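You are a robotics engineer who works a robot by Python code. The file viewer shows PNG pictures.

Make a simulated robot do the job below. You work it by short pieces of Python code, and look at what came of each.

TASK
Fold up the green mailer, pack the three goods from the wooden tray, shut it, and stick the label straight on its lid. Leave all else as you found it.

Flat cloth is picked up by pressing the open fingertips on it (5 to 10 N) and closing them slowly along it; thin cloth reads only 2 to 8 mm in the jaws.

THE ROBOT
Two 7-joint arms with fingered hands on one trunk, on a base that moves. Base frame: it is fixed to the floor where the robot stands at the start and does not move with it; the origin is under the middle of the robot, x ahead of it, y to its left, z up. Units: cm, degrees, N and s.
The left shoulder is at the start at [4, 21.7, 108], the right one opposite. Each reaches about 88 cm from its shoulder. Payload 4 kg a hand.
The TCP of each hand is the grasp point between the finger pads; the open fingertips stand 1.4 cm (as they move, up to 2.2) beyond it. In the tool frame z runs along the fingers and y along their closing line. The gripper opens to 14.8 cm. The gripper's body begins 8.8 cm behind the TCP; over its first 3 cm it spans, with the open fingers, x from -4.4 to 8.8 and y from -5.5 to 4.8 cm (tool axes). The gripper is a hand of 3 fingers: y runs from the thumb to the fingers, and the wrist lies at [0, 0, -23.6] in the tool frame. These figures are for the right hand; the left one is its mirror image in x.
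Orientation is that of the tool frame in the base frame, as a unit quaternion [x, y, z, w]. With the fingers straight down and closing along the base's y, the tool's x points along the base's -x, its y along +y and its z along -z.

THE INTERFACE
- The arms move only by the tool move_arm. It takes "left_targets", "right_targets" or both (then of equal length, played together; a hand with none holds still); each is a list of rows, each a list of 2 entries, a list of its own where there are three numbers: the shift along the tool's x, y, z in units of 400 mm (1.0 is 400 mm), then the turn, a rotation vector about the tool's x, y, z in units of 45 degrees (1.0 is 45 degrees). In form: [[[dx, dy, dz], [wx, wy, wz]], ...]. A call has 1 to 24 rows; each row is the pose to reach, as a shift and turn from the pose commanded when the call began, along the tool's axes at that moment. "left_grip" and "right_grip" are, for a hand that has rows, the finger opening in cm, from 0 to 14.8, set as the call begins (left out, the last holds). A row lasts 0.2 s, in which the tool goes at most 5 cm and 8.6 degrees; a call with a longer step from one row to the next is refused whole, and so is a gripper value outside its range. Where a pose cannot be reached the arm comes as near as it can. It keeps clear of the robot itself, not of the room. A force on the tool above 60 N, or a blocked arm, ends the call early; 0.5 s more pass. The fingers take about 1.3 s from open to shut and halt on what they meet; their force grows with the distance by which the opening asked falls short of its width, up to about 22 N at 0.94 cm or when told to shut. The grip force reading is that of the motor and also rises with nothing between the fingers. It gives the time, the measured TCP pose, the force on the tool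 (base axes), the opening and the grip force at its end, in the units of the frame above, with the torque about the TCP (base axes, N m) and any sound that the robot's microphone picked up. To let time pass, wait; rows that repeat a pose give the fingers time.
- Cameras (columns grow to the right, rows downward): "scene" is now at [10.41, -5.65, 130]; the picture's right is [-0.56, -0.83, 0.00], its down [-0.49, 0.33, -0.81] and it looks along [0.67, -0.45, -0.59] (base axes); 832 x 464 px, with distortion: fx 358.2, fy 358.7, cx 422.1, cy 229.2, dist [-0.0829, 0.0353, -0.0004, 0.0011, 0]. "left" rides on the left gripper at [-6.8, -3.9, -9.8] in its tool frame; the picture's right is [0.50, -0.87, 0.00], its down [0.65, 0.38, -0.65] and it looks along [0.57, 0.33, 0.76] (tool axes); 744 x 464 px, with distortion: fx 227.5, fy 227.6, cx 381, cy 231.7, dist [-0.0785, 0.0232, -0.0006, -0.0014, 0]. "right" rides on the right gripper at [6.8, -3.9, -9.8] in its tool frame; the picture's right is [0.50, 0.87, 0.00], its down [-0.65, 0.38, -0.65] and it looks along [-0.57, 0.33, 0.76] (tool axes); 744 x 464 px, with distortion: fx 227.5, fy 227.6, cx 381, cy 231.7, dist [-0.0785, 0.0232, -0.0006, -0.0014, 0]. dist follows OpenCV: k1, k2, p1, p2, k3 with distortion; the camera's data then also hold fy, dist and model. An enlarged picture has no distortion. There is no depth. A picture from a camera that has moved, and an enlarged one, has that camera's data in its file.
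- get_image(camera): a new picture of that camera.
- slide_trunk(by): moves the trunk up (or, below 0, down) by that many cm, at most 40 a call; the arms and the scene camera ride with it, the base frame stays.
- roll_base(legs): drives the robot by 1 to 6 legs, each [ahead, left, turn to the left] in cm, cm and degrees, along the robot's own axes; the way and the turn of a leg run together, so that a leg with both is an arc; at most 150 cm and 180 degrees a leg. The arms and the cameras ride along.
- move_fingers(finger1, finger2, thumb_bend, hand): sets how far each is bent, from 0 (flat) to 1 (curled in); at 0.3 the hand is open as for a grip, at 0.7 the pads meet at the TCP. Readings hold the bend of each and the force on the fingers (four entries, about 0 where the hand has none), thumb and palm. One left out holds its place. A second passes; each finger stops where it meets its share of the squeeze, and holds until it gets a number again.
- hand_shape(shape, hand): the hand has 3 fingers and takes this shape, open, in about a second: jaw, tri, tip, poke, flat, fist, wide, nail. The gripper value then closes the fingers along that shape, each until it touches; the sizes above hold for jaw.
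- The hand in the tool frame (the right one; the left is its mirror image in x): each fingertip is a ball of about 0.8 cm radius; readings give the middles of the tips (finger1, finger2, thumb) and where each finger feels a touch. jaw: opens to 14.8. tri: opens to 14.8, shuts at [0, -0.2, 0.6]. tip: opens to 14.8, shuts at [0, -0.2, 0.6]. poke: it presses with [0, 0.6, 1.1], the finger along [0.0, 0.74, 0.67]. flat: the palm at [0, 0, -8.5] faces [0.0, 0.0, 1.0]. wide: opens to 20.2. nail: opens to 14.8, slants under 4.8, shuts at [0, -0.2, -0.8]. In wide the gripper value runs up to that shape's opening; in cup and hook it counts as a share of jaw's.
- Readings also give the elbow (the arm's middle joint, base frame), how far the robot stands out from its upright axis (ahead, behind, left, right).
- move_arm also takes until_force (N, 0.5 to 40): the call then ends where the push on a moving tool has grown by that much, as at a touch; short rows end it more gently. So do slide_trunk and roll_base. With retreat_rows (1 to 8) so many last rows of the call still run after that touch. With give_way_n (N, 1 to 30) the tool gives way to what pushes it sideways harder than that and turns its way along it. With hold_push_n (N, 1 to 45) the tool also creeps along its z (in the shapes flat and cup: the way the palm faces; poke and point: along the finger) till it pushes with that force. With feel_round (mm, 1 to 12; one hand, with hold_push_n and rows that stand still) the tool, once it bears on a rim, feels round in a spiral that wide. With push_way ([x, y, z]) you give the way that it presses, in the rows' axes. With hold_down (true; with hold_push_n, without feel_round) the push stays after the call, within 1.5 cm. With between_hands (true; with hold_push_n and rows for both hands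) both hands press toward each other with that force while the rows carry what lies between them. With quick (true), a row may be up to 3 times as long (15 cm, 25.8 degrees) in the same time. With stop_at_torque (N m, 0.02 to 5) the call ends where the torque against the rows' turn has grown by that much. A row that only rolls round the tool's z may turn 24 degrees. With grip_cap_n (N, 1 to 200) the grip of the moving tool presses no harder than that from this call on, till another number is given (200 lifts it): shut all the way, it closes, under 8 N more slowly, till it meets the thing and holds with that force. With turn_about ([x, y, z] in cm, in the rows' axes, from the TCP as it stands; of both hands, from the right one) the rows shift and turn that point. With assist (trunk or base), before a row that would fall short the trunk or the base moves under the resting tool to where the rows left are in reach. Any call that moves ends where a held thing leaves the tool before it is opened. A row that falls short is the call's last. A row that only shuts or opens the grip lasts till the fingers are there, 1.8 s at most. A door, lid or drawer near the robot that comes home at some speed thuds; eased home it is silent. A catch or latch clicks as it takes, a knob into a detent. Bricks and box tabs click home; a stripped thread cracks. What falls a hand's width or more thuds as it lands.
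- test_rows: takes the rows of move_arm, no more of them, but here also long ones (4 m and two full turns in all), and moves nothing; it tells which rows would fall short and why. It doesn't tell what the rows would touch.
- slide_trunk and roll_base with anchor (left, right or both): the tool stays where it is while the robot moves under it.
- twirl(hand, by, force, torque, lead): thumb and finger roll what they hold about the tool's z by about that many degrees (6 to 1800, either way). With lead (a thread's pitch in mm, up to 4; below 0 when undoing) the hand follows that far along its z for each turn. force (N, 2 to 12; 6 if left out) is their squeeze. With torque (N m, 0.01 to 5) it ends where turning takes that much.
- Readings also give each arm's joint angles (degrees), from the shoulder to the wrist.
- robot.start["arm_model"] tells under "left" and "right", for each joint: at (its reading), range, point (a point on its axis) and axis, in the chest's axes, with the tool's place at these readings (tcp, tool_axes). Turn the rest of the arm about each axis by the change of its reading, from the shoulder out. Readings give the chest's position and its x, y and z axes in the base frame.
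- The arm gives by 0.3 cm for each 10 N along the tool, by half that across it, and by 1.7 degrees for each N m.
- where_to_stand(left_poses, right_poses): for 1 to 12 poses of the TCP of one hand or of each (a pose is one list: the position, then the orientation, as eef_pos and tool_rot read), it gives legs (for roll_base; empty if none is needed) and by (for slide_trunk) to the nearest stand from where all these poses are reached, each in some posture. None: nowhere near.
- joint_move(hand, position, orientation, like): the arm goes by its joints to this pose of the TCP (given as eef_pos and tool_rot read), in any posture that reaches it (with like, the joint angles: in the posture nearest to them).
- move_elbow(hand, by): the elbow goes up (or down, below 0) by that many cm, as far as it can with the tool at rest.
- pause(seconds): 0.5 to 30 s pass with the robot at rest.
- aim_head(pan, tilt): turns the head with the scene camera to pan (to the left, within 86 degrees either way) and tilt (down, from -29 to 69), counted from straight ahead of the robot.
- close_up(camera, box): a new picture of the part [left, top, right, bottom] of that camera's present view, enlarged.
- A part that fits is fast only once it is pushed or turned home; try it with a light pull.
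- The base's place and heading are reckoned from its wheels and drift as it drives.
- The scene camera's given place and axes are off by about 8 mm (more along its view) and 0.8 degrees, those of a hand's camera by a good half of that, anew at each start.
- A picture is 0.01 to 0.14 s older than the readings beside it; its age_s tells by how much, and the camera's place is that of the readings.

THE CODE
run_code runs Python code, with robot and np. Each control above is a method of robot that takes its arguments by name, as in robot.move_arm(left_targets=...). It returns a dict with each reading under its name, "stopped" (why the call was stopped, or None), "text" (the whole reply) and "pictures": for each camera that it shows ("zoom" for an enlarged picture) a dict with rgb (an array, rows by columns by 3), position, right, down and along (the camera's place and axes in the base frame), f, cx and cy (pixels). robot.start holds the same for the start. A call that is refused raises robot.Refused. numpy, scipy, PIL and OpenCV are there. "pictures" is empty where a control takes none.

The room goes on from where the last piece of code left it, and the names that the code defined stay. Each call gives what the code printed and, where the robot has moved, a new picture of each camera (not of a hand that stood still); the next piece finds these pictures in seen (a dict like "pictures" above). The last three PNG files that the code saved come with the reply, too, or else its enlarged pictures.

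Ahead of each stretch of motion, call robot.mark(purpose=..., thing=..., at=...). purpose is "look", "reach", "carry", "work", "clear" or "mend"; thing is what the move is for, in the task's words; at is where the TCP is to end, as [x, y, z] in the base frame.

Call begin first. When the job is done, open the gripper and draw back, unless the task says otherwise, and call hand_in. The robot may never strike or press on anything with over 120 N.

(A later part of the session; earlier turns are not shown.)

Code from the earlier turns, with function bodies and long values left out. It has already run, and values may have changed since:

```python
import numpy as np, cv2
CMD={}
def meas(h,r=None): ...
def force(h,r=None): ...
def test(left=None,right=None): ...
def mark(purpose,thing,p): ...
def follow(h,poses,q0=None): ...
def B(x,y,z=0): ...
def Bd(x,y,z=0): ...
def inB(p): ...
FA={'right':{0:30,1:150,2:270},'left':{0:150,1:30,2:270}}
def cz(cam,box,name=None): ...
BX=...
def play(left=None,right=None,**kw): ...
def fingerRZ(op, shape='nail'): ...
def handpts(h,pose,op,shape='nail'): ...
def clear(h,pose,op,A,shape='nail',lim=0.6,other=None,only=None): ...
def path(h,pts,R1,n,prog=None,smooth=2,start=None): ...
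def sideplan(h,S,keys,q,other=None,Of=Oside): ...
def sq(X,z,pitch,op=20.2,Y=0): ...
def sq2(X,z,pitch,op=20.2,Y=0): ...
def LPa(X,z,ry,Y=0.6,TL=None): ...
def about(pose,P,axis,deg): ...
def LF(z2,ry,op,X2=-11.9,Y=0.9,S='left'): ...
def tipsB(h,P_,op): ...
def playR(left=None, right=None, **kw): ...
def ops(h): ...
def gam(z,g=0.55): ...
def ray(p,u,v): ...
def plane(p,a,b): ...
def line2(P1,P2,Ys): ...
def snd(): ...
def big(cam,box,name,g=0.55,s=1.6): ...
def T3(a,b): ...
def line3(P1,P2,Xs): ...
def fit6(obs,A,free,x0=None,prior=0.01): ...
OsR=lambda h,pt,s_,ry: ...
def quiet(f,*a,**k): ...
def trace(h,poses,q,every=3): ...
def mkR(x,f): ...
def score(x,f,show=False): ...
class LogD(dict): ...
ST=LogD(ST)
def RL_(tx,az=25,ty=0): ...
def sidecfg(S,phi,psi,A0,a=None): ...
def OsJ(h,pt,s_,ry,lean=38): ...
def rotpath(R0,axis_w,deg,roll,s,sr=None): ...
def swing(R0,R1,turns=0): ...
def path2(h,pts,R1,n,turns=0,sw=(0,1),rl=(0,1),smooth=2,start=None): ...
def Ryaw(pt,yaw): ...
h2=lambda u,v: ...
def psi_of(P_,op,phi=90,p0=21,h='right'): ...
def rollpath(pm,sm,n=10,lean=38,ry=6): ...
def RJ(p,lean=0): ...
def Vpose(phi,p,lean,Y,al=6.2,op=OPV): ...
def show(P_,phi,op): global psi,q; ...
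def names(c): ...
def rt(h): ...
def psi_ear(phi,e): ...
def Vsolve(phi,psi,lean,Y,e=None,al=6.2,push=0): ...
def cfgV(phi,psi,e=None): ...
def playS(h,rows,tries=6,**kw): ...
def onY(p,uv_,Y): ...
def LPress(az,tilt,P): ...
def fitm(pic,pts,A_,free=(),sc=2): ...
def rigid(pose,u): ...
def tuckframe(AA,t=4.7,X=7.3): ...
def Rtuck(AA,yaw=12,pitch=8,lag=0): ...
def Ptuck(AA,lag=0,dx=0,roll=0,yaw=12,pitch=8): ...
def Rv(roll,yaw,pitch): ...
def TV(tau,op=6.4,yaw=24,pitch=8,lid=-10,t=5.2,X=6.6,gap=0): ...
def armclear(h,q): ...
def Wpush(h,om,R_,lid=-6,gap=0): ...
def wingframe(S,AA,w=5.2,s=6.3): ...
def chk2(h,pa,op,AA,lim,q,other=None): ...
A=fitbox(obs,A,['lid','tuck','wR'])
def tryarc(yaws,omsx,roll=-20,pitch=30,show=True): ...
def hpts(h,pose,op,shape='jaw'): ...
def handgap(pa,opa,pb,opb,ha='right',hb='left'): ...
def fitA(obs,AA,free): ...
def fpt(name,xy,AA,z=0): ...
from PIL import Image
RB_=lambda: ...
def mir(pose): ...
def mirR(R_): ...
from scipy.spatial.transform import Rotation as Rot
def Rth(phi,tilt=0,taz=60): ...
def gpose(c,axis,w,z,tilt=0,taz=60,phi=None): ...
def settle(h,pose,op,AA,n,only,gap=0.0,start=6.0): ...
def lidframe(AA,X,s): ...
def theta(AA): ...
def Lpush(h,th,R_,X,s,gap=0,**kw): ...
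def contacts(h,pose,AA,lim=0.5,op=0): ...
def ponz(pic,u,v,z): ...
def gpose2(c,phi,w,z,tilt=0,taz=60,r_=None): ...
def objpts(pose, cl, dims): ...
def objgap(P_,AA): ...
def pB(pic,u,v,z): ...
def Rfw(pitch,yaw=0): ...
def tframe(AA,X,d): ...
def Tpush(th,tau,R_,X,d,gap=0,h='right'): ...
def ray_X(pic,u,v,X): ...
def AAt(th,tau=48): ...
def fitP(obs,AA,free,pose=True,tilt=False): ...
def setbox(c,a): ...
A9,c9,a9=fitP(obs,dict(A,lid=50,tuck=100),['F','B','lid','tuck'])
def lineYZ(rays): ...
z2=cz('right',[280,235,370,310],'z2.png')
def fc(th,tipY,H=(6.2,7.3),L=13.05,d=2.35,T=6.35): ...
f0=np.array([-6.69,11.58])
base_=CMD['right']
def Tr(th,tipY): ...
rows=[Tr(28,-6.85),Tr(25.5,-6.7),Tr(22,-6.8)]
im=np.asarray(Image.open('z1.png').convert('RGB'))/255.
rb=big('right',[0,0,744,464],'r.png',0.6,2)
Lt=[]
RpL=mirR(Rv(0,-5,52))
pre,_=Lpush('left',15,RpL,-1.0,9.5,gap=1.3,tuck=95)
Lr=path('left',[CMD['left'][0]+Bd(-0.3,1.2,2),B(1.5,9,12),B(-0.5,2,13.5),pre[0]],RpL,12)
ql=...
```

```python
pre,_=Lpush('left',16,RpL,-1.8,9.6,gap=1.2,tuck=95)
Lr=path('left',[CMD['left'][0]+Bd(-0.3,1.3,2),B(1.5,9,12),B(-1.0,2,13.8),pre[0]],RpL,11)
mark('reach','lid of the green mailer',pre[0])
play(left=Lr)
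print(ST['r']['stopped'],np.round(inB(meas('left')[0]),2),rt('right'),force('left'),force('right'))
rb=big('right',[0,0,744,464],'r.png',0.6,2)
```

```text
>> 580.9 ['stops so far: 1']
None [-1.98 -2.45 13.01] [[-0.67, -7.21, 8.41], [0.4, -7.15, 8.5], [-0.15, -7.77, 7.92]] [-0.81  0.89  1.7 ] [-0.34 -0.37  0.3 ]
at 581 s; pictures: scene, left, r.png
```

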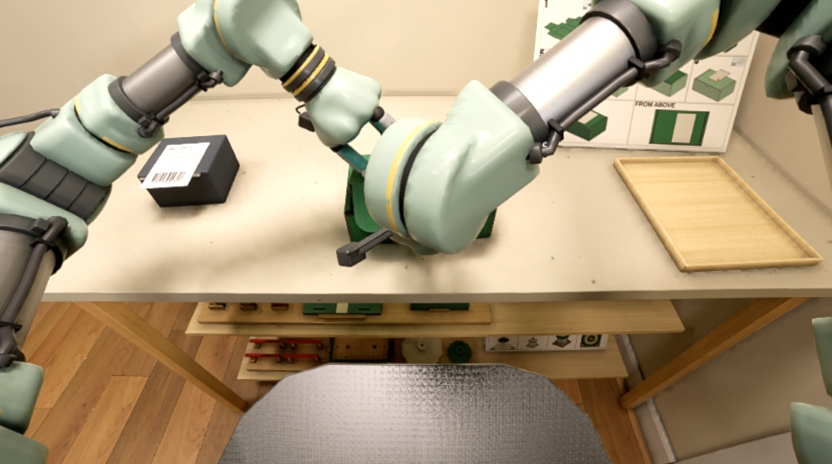

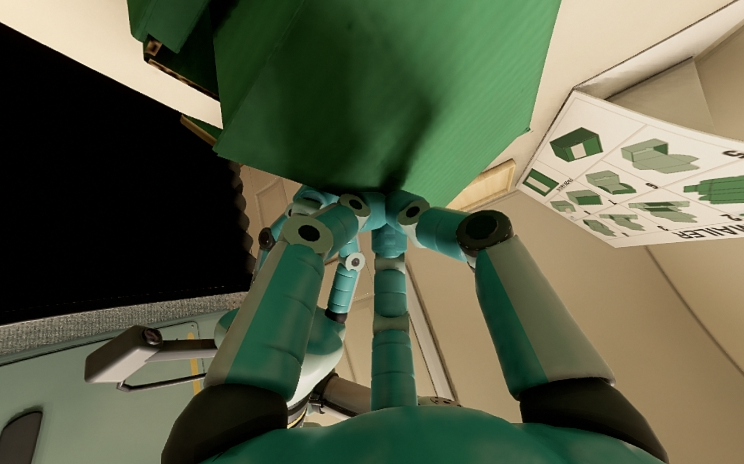

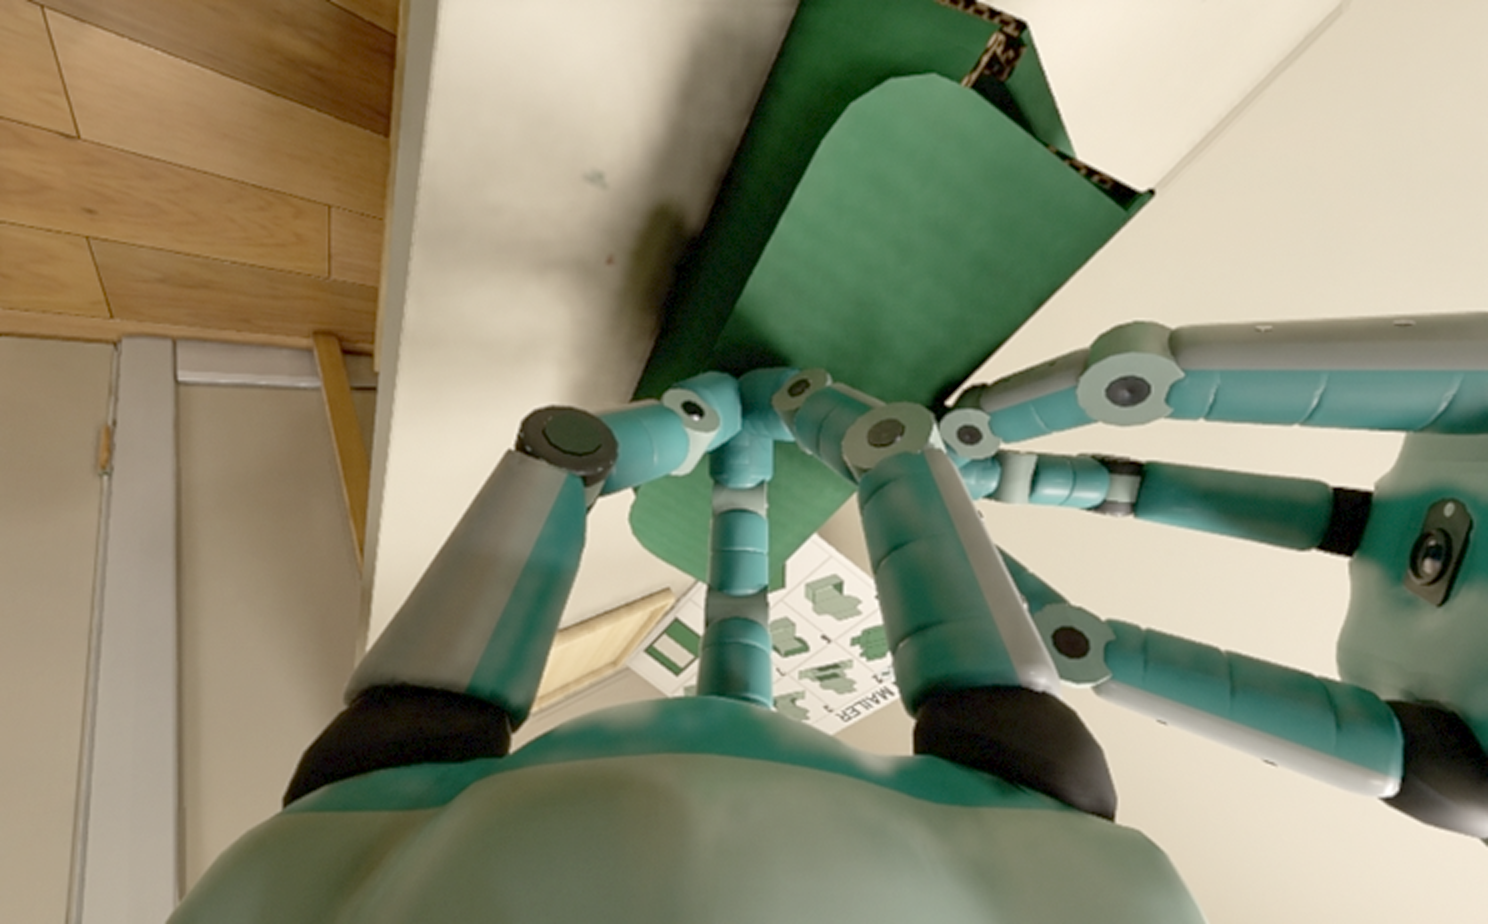

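```python
lb=big('left',[0,0,744,464],'l.png',0.6,2)
s1=cz('scene',[320,130,520,260],'s1.png')
z2=cz('right',[300,235,400,310],'z2.png')
print(rt('left'),ST['r']['left_finger forces'],ST['r']['right_finger forces'],ST['r'].get('left_touch'),ST['r'].get('right_touch'))
```

```text
[[-1.93, -3.08, 12.14], [-1.11, -2.93, 12.96], [-1.58, -2.05, 12.6]] [0.0, 0.0, 0.0, 0.1, 0.0, 0.0] [0.1, 0.0, 0.1, 0.0, 0.0, 0.0] None None
at 581 s; pictures: l.png, s1.png, z2.png
```

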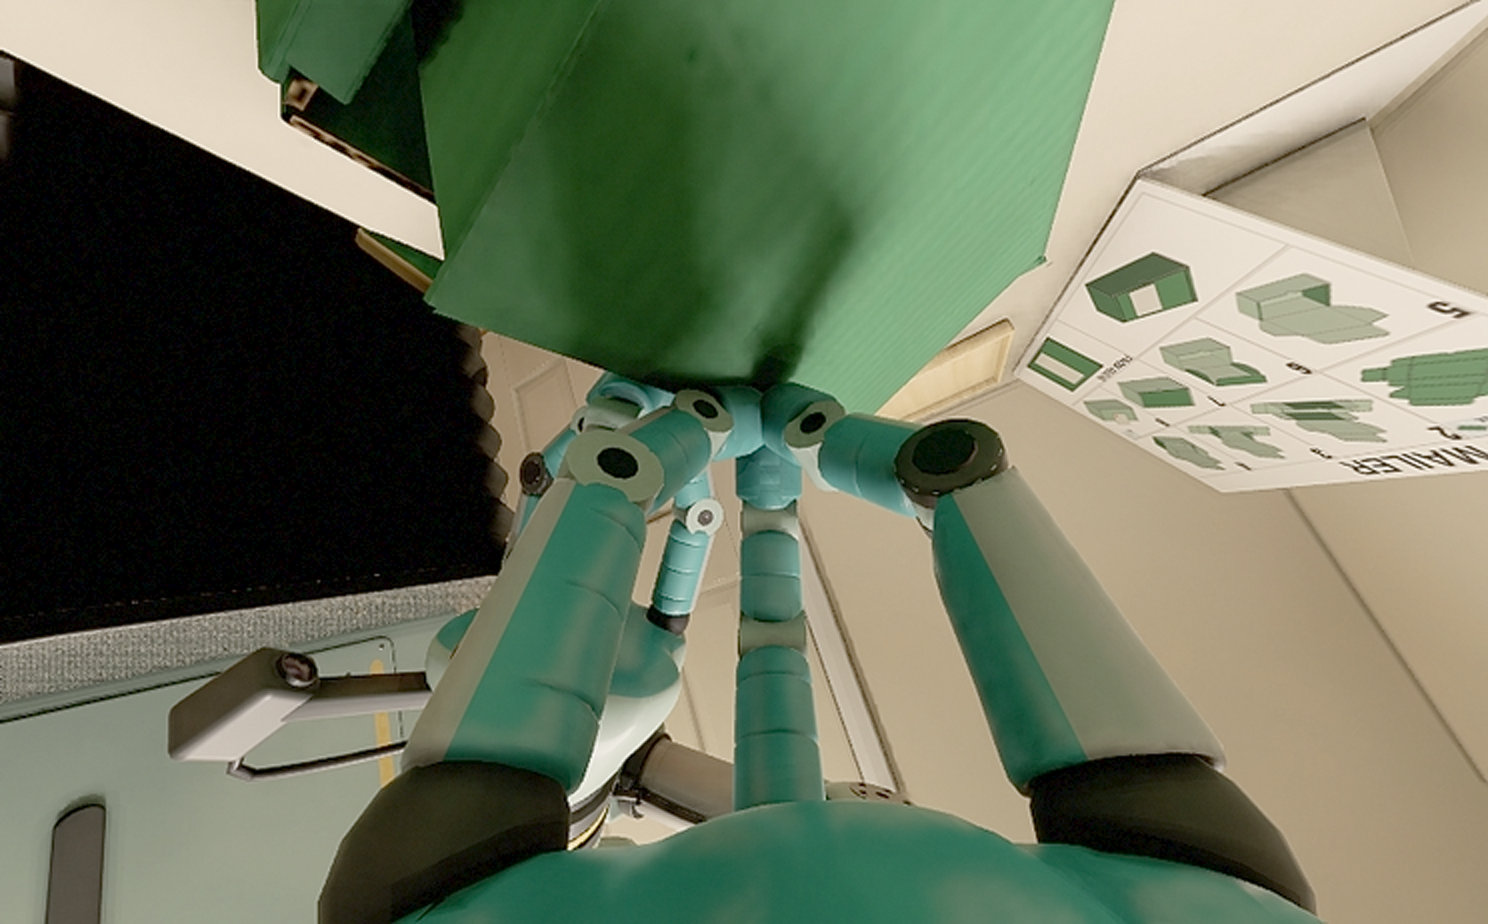

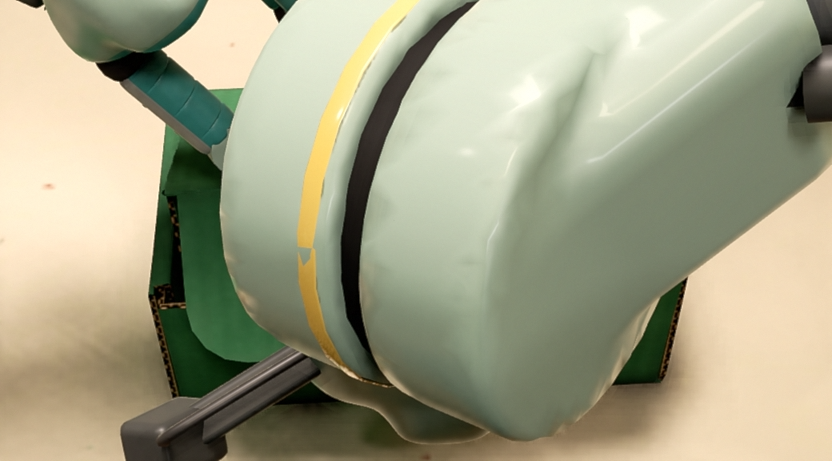

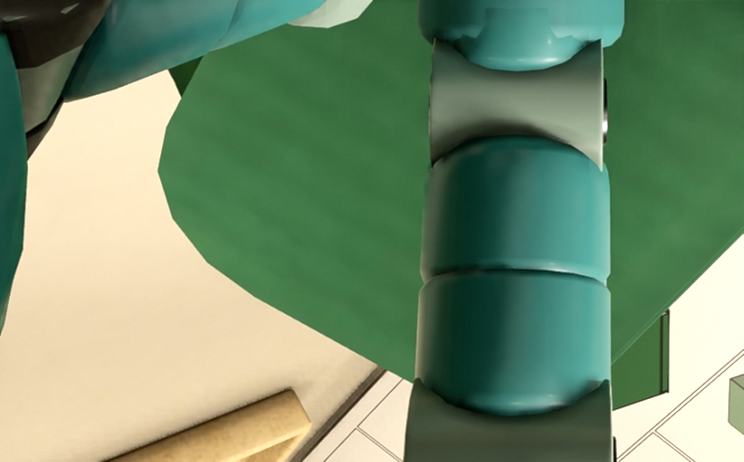

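```python
obs=[(s1,'pt',(10.75,-6.75,-0.3),(661,383)),(s1,'F',(-10.6,-14.02),(160,305)),(s1,'lid',(-9.72,27.1),(162,192)),(s1,'tuck',(-7,33.8),(222,358)),(s1,'pt',(-11.05,-6.9,7.3),(150,296)),
 (rb,'lid',(-9.72,27.1),h2(1153,191)),(rb,'tuck',(-9.25,31.5),h2(975,92)),(rb,'F',(-10.6,-14.02),h2(1000,38)),(z2,'tuck',(9.25,31.5),(255,297)),(z2,'tuck',(7,33.8),(166,128)),
 (lb,'lid',(-9.72,27.1),h2(425,298)),(lb,'F',(-10.6,-14.02),h2(288,118)),(lb,'B',(10.6,14.1),h2(1047,260))]
A9,c9,a9=fitP(obs,dict(A,lid=65,tuck=60),['F','B','lid','tuck']); print(theta(A9))
setbox(c9,a9); a_=BX['a']
print('crease',np.round(inB(fpt('lid',(0,27.1),A9)),2),'tip',np.round(inB(fpt('tuck',(0,33.8),A9)),2),'F top',np.round(inB(fpt('F',(3,-14.02),A9)),2))
p,e,n=tframe(A9,0,0); print('R tips d,n',[np.round([(B(*t)-p)@e,(B(*t)-p)@n],2).tolist() for t in rt('right')],rt('right'))
p,e,n=lidframe(A9,0,0); print('L tips s,n',[np.round([(B(*t)-p)@e,(B(*t)-p)@n],2).tolist() for t in rt('left')],rt('left'))
print([ray_X(z2,u,v,9.25)[1:].tolist() for u,v in [(415,381),(255,297)]])
```

```text
c [ 0.15 44.46 85.3 ] a 3.3 {'F': 82.5, 'B': 90.1, 'lid': 71.5, 'tuck': 61.9} res cm [0.28 0.15 0.3  1.04 0.21 0.03 0.41 0.44 0.3  0.21 0.28 0.13 0.25]
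18.399999999999427
crease [-0.   -5.69 11.23] tip [ -0.   -10.41   6.65] F top [ 3.   -7.52  7.14]
R tips d,n [[4.96, 0.78], [4.86, 0.8], [5.71, 0.81]] [[-0.53, -9.69, 8.41], [0.54, -9.63, 8.5], [-0.01, -10.25, 7.92]]
L tips s,n [[13.17, 0.9], [13.29, 1.73], [12.34, 1.66]] [[-1.82, -5.57, 12.14], [-1.0, -5.42, 12.96], [-1.48, -4.54, 12.6]]
[[-7.36, 10.05], [-9.0, 8.07]]
at 581 s; pictures: none, as the robot has not moved
```

```python
A.update(F=83,B=90.1)
print('gaps now',contacts('left',meas('left'),AAt(18.4,64),0.5),contacts('right',meas('right'),AAt(18.4,64),0.5))
print('cmd-meas',np.round(CMD['left'][0]-meas('left')[0],2),np.round(CMD['right'][0]-meas('right')[0],2))
for roll,yaw,pitch in [(0,-5,52),(0,-25,55),(20,-25,55),(0,-35,58),(20,-35,60)]:
    R_=mirR(Rv(roll,yaw,pitch)); out=[]
    for th,s_ in ((35,7.0),(0,7.0)):
        pose,AA=Lpush('left',th,R_,-0.8,s_,tuck=95)
        ql,e1=follow('left',[pose],ST['r']['left_joint angles'])
        c=clear('left',pose,0,AA,'jaw',1.2)
        out.append((th,np.round(inB(pose[0]),1).tolist(),round(float(e1),1),round(float(ql[3])),{k:(v[0],v[1]) for k,v in c.items() if 'lid' in k or 'tuck' in k}))
    print(roll,yaw,pitch); [print('   ',o) for o in out]
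```

```text
gaps now {'f1>lid': (-0.13, 'tip'), 'f1>tuck': (-0.13, 'tip')} {'f1>tuck': (-0.08, 'tip'), 'f2>tuck': (-0.09, 'tip'), 'f3>tuck': (0.07, 'tip')}
cmd-meas [-0.2   0.22 -0.1 ] [-0.03  0.01  0.11]
0 -5 52
    (35, [-1.2, 1.9, 13.1], 0.0, 83, {'f1>lid': (0.01, 'dist'), 'f2>lid': (0.76, 'tip'), 'f3>lid': (1.12, 'tip')})
    (0, [-1.2, -0.3, 9.1], 0.0, 90, {'f1>lid': (0.01, 'tip'), 'f2>lid': (0.86, 'tip'), 'f3>lid': (0.43, 'tip')})
0 -25 55
    (35, [-1.1, 1.9, 12.9], 0.0, 66, {'f1>lid': (0.0, 'tip'), 'f2>lid': (0.38, 'tip'), 'f3>lid': (0.82, 'tip')})
    (0, [-1.1, -0.2, 9.1], 0.0, 75, {'f1>lid': (0.01, 'tip'), 'f2>lid': (0.81, 'tip'), 'f3>lid': (0.41, 'tip')})
20 -25 55
    (35, [-1.1, 1.8, 12.8], 0.0, 66, {'f1>lid': (0.01, 'tip'), 'f2>lid': (0.12, 'tip'), 'f3>lid': (0.76, 'tip')})
    (0, [-1.1, -0.2, 9.1], 0.0, 75, {'f1>lid': (0.0, 'tip'), 'f2>lid': (0.75, 'tip'), 'f3>lid': (0.61, 'tip')})
0 -35 58
    (35, [-1.1, 1.8, 12.8], 0.0, 58, {'f1>lid': (0.01, 'tip'), 'f2>lid': (0.22, 'tip'), 'f3>lid': (0.68, 'tip')})
    (0, [-1.1, -0.1, 9.1], 0.0, 68, {'f1>lid': (0.01, 'tip'), 'f2>lid': (0.74, 'tip'), 'f3>lid': (0.38, 'tip')})
20 -35 60
    (35, [-1.0, 1.8, 12.8], 0.0, 59, {'f1>lid': (0.07, 'tip'), 'f2>lid': (0.01, 'tip'), 'f3>lid': (0.62, 'tip')})
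    (0, [-1.0, -0.1, 9.1], 0.0, 69, {'f1>lid': (0.01, 'tip'), 'f2>lid': (0.66, 'tip'), 'f3>lid': (0.54, 'tip')})
at 581 s; pictures: none, as the robot has not moved
```

```python
from scipy.spatial.transform import Slerp
def slerp(R0,R1,t): return Slerp([0,1],Rot.from_matrix([R0,R1]))([t]).as_matrix()[0]
RpL2=mirR(Rv(0,-25,55))
def Lp_(th,s_,R_,X=-1.0): 
    # put the touching tip (finger1) over (X,s)
    AA=AAt(th,95); p,e,n=lidframe(AA,X,s_)
    return settle('left',(p-R_@np.array([-0.55,0.5,0.7]),R_),0,AA,n,['lid'],-0.1)
def Rp_(th,psi,d,pitch): return Tpush(th,th+psi,Rfw(pitch),0.0,d,gap=-0.08)[0]
print(np.round(inB(Lp_(18.4,13.0,RpL,-1.8)[0]),2),np.round(inB(CMD['left'][0]),2),np.round(inB(Rp_(18.4,46,4.9,52)[0]),2),np.round(inB(CMD['right'][0]),2))
ths=[20.5,23.5,26.5,29.5,32.5,35.5]; ss=[12.2,11.1,10.0,8.9,7.9,7.0]
Lr=[Lp_(t,s_,slerp(CMD['left'][1],RpL2,(i+1)/6),-1.8+0.8*(i+1)/6) for i,(t,s_) in enumerate(zip(ths,ss))]
Rr=[Rp_(t,65-t,4.8,52+8*(i+1)/6) for i,t in enumerate(ths)]
for t,a,b in zip(ths,Lr,Rr): print(t,np.round(inB(a[0]),2),np.round(inB(b[0]),2),contacts('left',a,AAt(t,65),0.3),contacts('right',b,AAt(t,65),0.3),handgap(b,0,a,0)[0])
mark('mend','tuck flap of the green mailer',Rr[-1][0])
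play(left=Lr,right=Rr,until_force=6)
print(ST['r']['stopped'],rt('left'),rt('right'),force('left'),force('right'))
rb=big('right',[0,0,744,464],'r.png',0.6,2)
lb=big('left',[0,0,744,464],'l.png',0.6,2)
s1=cz('scene',[320,130,520,260],'s1.png')
```

```text
[-1.76 -4.89 13.03] [-2.07 -4.71 12.91] [  0.   -10.36   8.67] [  0.03 -10.35   8.81]
20.5 [-1.59 -3.96 13.18] [ -0.   -10.2    9.31] {'f1>lid': (-0.09, 'tip'), 'f1>tuck': (0.08, 'dist')} {'f1>tuck': (-0.07, 'tip'), 'f2>tuck': (-0.07, 'tip'), 'f3>tuck': (0.09, 'tip')} 3.8
23.5 [-1.42 -2.69 13.31] [  0.   -10.08  10.17] {'f1>lid': (-0.09, 'tip')} {'f1>tuck': (-0.07, 'tip'), 'f2>tuck': (-0.07, 'tip'), 'f3>tuck': (0.06, 'tip')} 4.8
26.5 [-1.25 -1.44 13.32] [ 0.   -9.91 11.03] {'f1>lid': (-0.09, 'tip')} {'f1>tuck': (-0.07, 'tip'), 'f2>tuck': (-0.07, 'tip'), 'f3>tuck': (0.02, 'tip')} 5.6
29.5 [-1.08 -0.21 13.21] [ 0.   -9.7  11.87] {'f1>lid': (-0.09, 'tip')} {'f1>tuck': (-0.07, 'tip'), 'f2>tuck': (-0.07, 'tip'), 'f3>tuck': (-0.01, 'tip')} 6.2
32.5 [-0.91  0.88 13.04] [ 0.   -9.45 12.7 ] {'f1>lid': (-0.09, 'tip')} {'f1>tuck': (-0.07, 'tip'), 'f2>tuck': (-0.07, 'tip'), 'f3>tuck': (-0.05, 'tip')} 6.7
35.5 [-0.74  1.86 12.83] [-0.   -9.15 13.53] {'f1>lid': (-0.09, 'tip'), 'f2>lid': (0.28, 'tip')} {'f1>tuck': (-0.06, 'tip'), 'f2>tuck': (-0.06, 'tip'), 'f3>tuck': (-0.07, 'tip')} 7.0
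   >> 584.6 ['stops so far: 1']
None [[-0.91, 1.07, 12.16], [-0.05, 0.91, 12.93], [-0.22, 1.91, 12.6]] [[-0.51, -8.5, 13.19], [0.56, -8.41, 13.27], [0.02, -9.11, 12.79]] [ 0.35 -0.54  1.1 ] [0.13 0.29 0.6 ]
at 585 s; pictures: scene, right, left, r.png, l.png, s1.png
```

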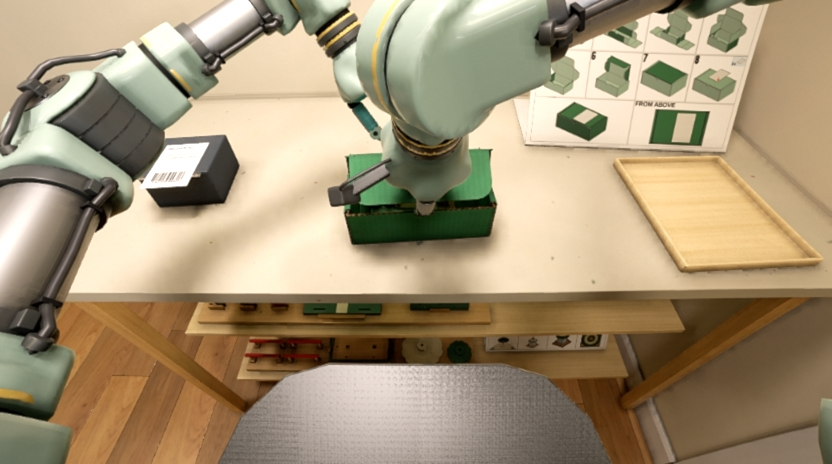

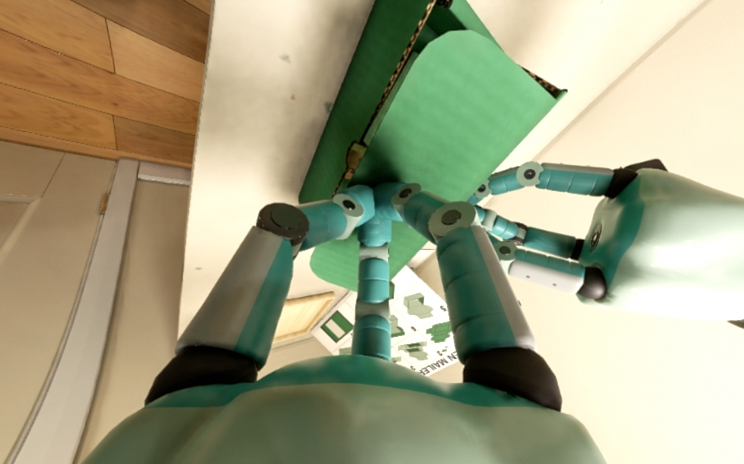

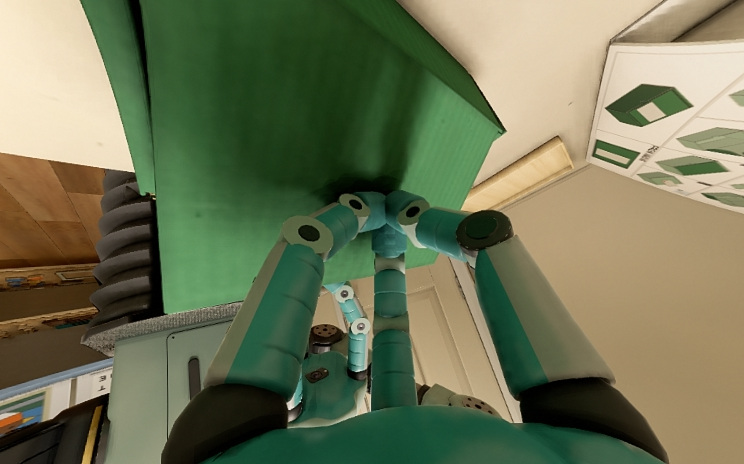

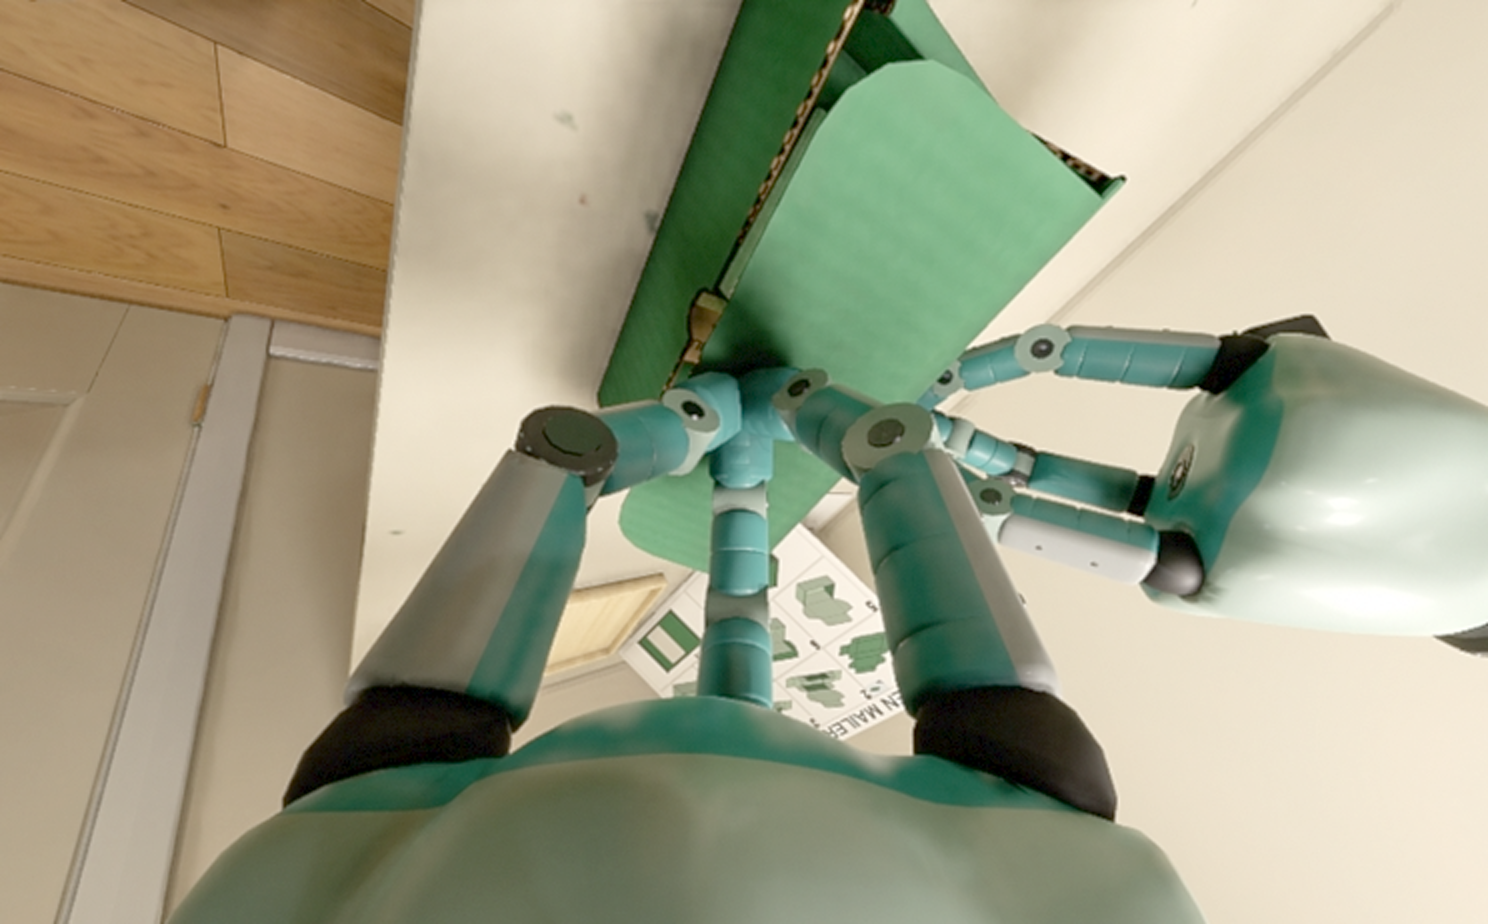

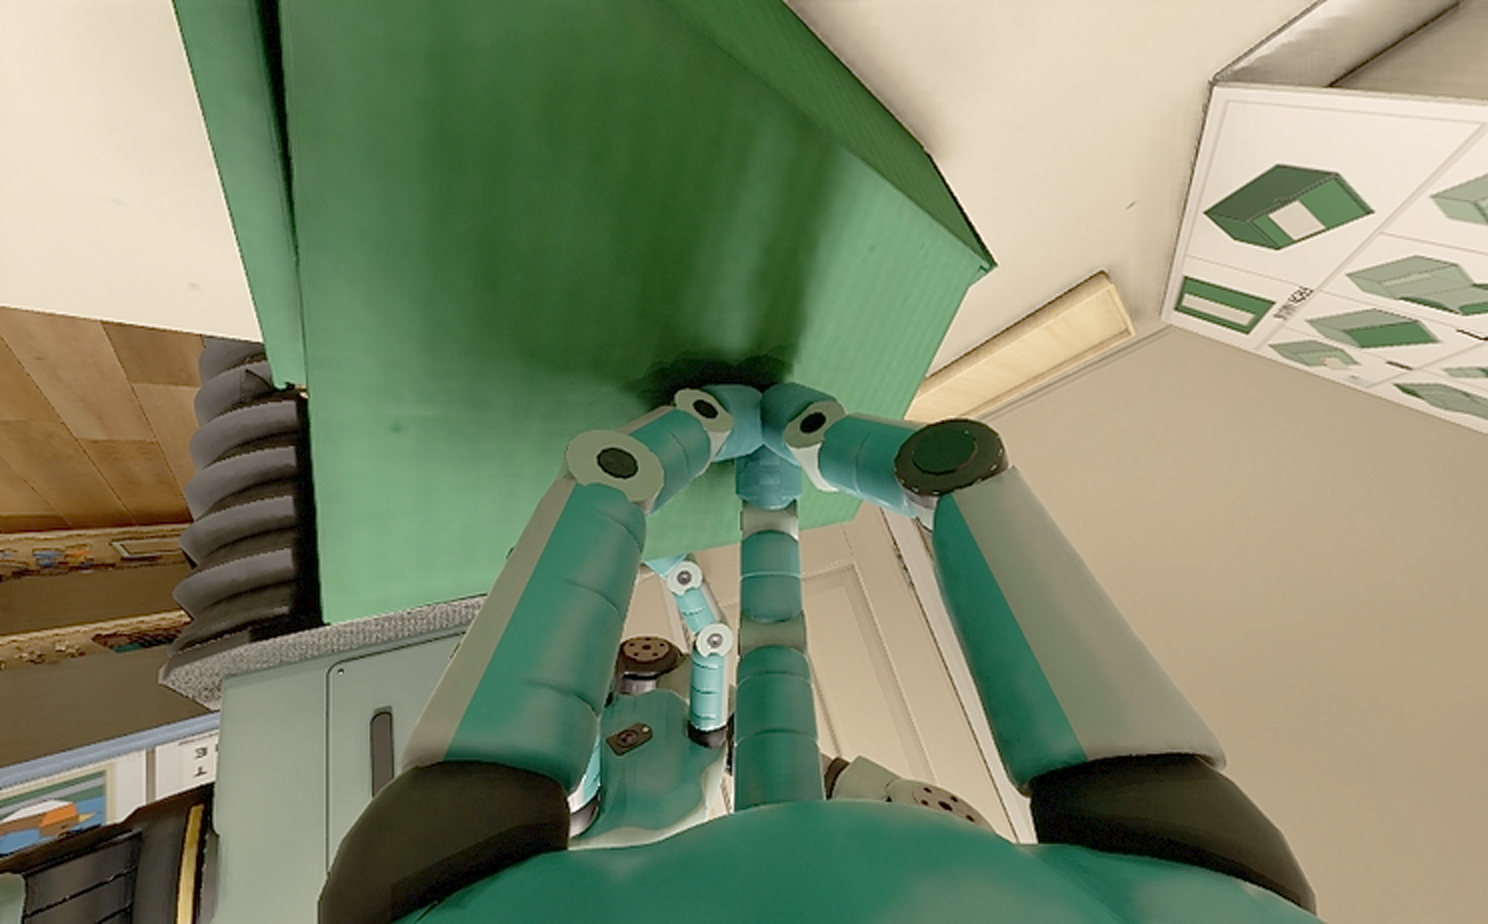

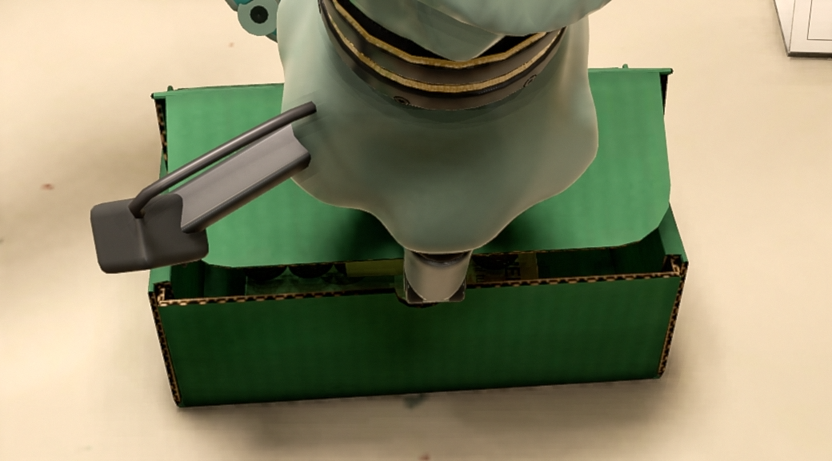

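```python
obs=[(s1,'pt',(10.75,-6.75,-0.3),(661,377)),(s1,'pt',(-10.75,-6.75,-0.3),(179,407)),(s1,'F',(-10.6,-14.02),(160,302)),(s1,'F',(10.6,-14.02),(679,272)),(s1,'lid',(-9.72,27.1),(152,96)),(s1,'lid',(9.72,27.1),(672,71)),(s1,'tuck',(-7,33.8),(232,267)),(s1,'tuck',(7,33.8),(610,247)),
 (rb,'lid',(-9.72,27.1),h2(1125,178)),(rb,'tuck',(-9.25,31.5),h2(973,85)),(rb,'tuck',(-7,33.8),h2(848,90)),(rb,'F',(0,-13.0),h2(689,315)),
 (lb,'lid',(-9.72,27.1),h2(324,623)),(lb,'lid',(9.72,27.1),h2(855,518)),(lb,'B',(10.6,14.1),h2(995,265)),(lb,'pt',(10.75,6.75,-0.3),h2(930,155))]
A9,c9,a9=fitP(obs,AAt(35,65),['F','B','lid','tuck']); print(theta(A9))
c_old=BX['c'].copy(); print(np.round(c9-c_old,2))
print('crease',np.round(inB(fpt('lid',(0,27.1),A9)),2),'tip',np.round(inB(fpt('tuck',(0,33.8),A9)),2),'F top',np.round(inB(fpt('F',(3,-14.02),A9)),2))
Rr=[Rp_(35.5,ps,d_,pt_) for ps,d_,pt_ in [(36,4.72,57),(43,4.6,54),(50,4.48,52),(57,4.35,52)]]
playS('right',Rr,until_force=5)
print(ST['r']['stopped'],rt('left'),rt('right'),force('left'),force('right'))
rb=big('right',[0,0,744,464],'r.png',0.6,2)
s2=cz('scene',[320,130,520,260],'s2.png')
```

```text
c [ 0.11 44.54 85.3 ] a 4.1 {'F': 83.2, 'B': 90.0, 'lid': 54.8, 'tuck': 66.7} res cm [0.38 0.17 0.21 0.26 0.19 0.27 0.1  0.11 0.2  0.27 1.01 0.8  0.23 0.19 0.22 0.65]
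35.20000000000022
[-0.04  0.08  0.  ]
crease [ 0.   -4.   14.64] tip [ 0.   -9.56 11.13] F top [ 3.   -7.43  7.15]
   >> 586.0 ['stops so far: 1']
None [[-0.92, 1.08, 12.18], [-0.06, 0.92, 12.95], [-0.22, 1.92, 12.62]] [[-0.47, -6.9, 11.55], [0.6, -6.82, 11.64], [0.06, -7.45, 11.06]] [-1.08 -0.69 -0.5 ] [-0.81 -1.02  1.  ]
at 586 s; pictures: scene, right, r.png, s2.png
```

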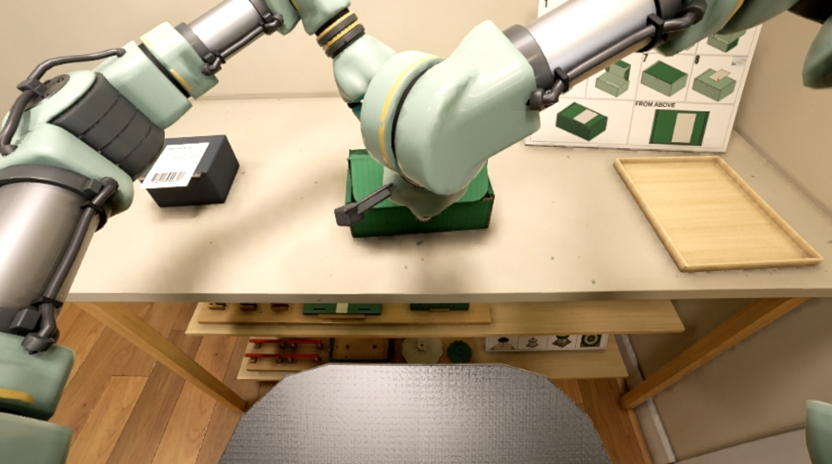

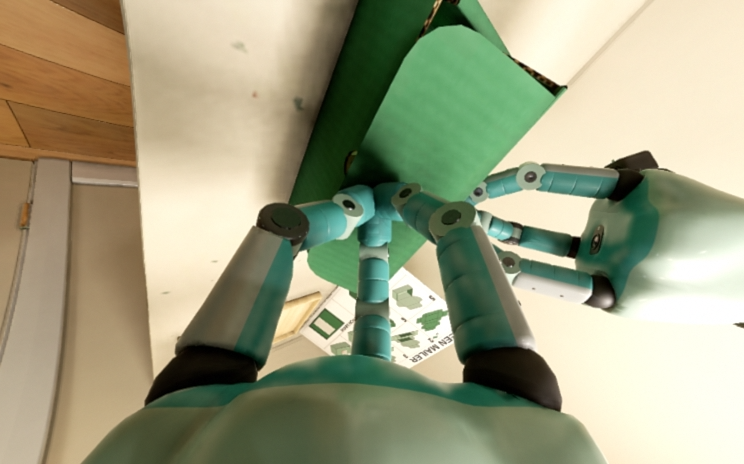

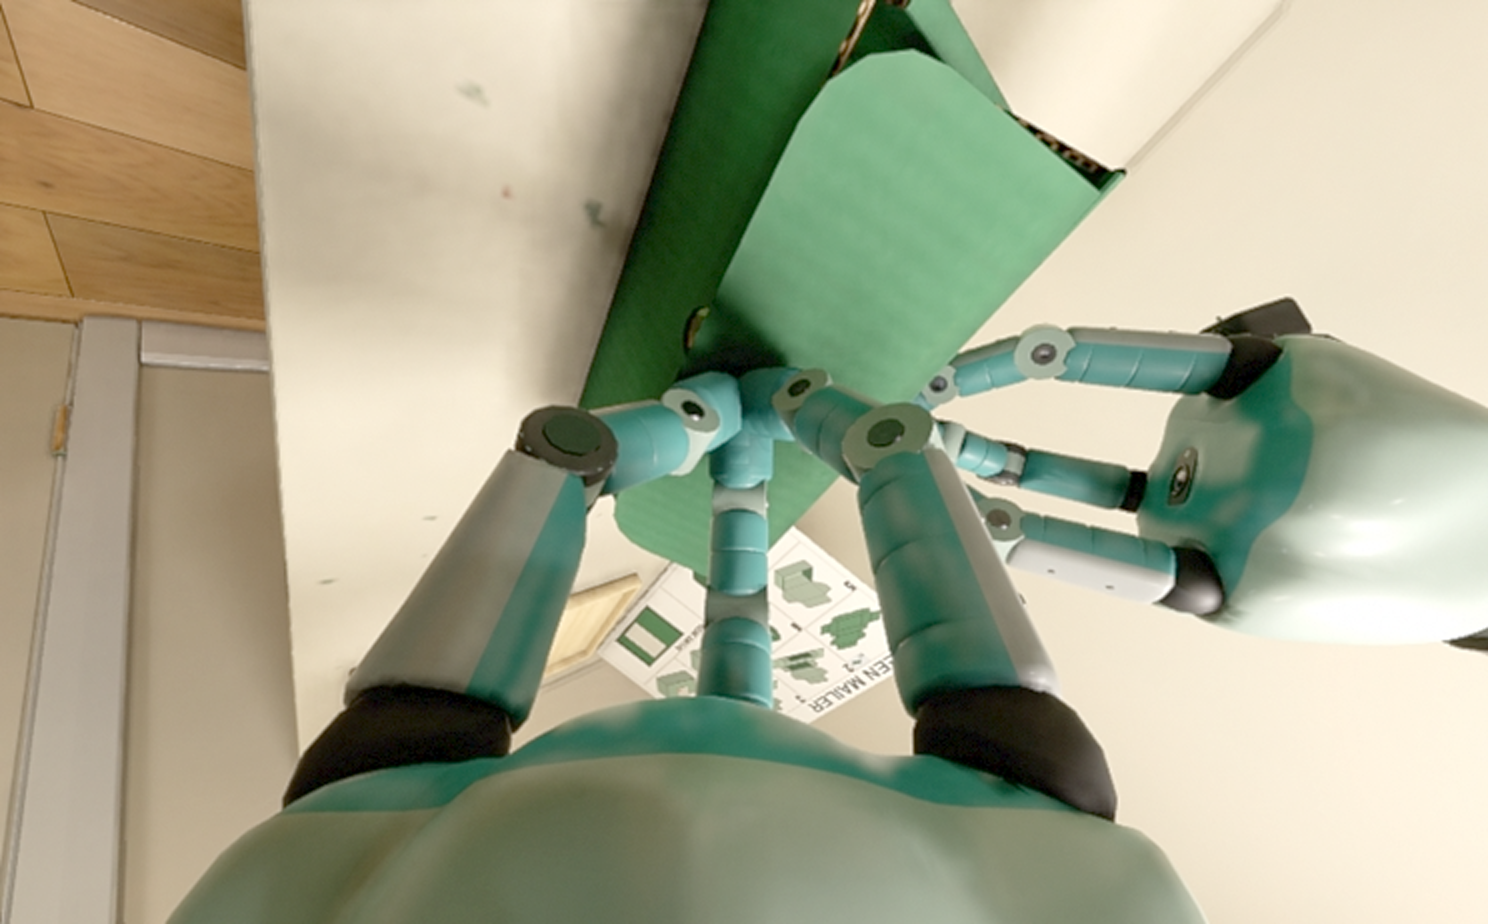

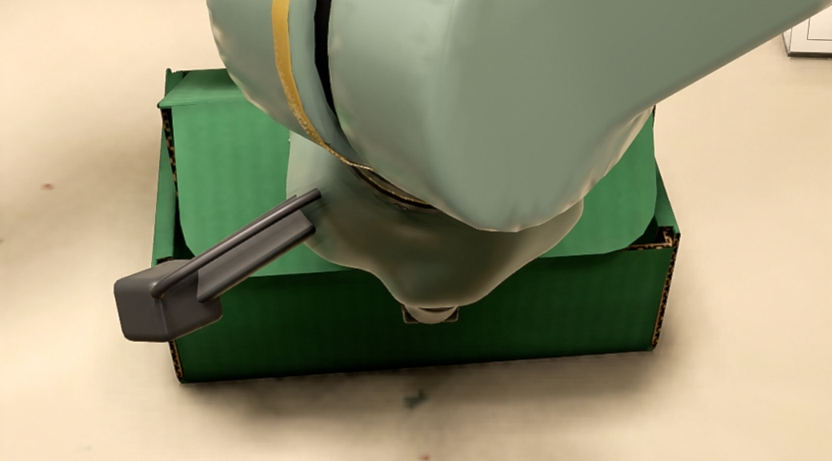

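```python
lb=big('left',[0,0,744,464],'l.png',0.6,2)
obs=[(s2,'pt',(10.75,-6.75,-0.3),(653,350)),(s2,'pt',(-10.75,-6.75,-0.3),(181,383)),(s2,'F',(10.6,-14.02),(671,245)),(s2,'lid',(-9.72,27.1),(158,105)),(s2,'tuck',(7,33.8),(600,255)),(s2,'B',(-10.6,14.1),(167,70)),
 (rb,'lid',(-9.72,27.1),h2(1125,171)),(rb,'tuck',(-9.25,31.5),h2(965,75)),(rb,'tuck',(-7,33.8),h2(828,83)),(rb,'F',(0,-13.0),h2(686,328))]
A9,c9,a9=fitP(obs,AAt(27,75),['F','B','lid','tuck']); print(theta(A9))
setbox(c9,a9); a_=BX['a']
A.update(B=91)
ql0=ST['r']['left_joint angles']
for roll,yaw,pitch,X in [(0,-12,35,3.4),(0,-8,35,3.4),(0,-5,35,3.4),(0,-5,42,3.2),(0,0,42,3.2)]:
    R_=mirR(Rv(roll,yaw,pitch))
    S_=settle('left',(B(X,7.5,5.8),R_),0,AAt(40,70),Bd(0,1,0),['B'],0.1)
    q,e=follow('left',[(S_[0]+[0,0.6,6],R_),(S_[0]+[0,0.8,0],R_),S_],ql0)
    print(roll,yaw,pitch,np.round(inB(S_[0]),1),np.round(q),round(float(e),2),contacts('left',S_,AAt(50,70),1.0),test(left=[(S_[0]+[0,0.6,6],R_),(S_[0]+[0,0.8,0],R_),S_]).split('\n')[0][:90])
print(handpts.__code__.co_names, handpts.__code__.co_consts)
print(fingerRZ(0,'jaw'),fingerRZ(5.2,'jaw'),FA)
```

```text
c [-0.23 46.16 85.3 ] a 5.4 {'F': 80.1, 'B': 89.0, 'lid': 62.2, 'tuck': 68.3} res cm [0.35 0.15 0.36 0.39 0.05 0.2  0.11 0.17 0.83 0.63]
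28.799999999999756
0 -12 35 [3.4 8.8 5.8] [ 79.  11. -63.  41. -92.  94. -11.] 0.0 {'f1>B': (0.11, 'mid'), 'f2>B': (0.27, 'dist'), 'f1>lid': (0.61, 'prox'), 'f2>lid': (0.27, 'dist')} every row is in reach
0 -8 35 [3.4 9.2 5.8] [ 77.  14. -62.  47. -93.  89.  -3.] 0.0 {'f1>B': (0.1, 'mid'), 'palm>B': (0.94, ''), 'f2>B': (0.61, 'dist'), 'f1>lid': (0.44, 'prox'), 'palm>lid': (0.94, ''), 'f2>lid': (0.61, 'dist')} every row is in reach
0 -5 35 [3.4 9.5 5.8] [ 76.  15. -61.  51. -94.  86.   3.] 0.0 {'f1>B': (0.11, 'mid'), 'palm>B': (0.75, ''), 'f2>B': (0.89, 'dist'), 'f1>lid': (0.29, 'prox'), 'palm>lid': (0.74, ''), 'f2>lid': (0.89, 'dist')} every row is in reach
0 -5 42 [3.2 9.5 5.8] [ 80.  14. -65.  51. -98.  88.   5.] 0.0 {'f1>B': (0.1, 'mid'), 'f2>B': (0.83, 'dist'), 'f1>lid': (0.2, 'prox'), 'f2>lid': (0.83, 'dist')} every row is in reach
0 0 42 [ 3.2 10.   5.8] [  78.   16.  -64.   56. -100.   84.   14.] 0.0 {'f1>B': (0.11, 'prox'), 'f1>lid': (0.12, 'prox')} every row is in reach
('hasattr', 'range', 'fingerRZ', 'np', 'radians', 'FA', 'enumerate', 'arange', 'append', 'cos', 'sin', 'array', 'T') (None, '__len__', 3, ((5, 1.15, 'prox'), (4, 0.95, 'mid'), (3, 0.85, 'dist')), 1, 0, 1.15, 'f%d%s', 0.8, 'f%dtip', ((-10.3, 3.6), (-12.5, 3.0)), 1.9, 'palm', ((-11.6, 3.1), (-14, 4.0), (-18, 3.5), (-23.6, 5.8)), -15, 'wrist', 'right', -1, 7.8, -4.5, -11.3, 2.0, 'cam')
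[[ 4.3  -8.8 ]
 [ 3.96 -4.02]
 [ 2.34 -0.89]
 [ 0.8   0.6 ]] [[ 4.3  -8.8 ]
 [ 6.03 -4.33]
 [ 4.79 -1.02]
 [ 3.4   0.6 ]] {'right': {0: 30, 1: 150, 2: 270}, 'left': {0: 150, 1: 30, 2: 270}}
at 586 s; pictures: scene, l.png
```

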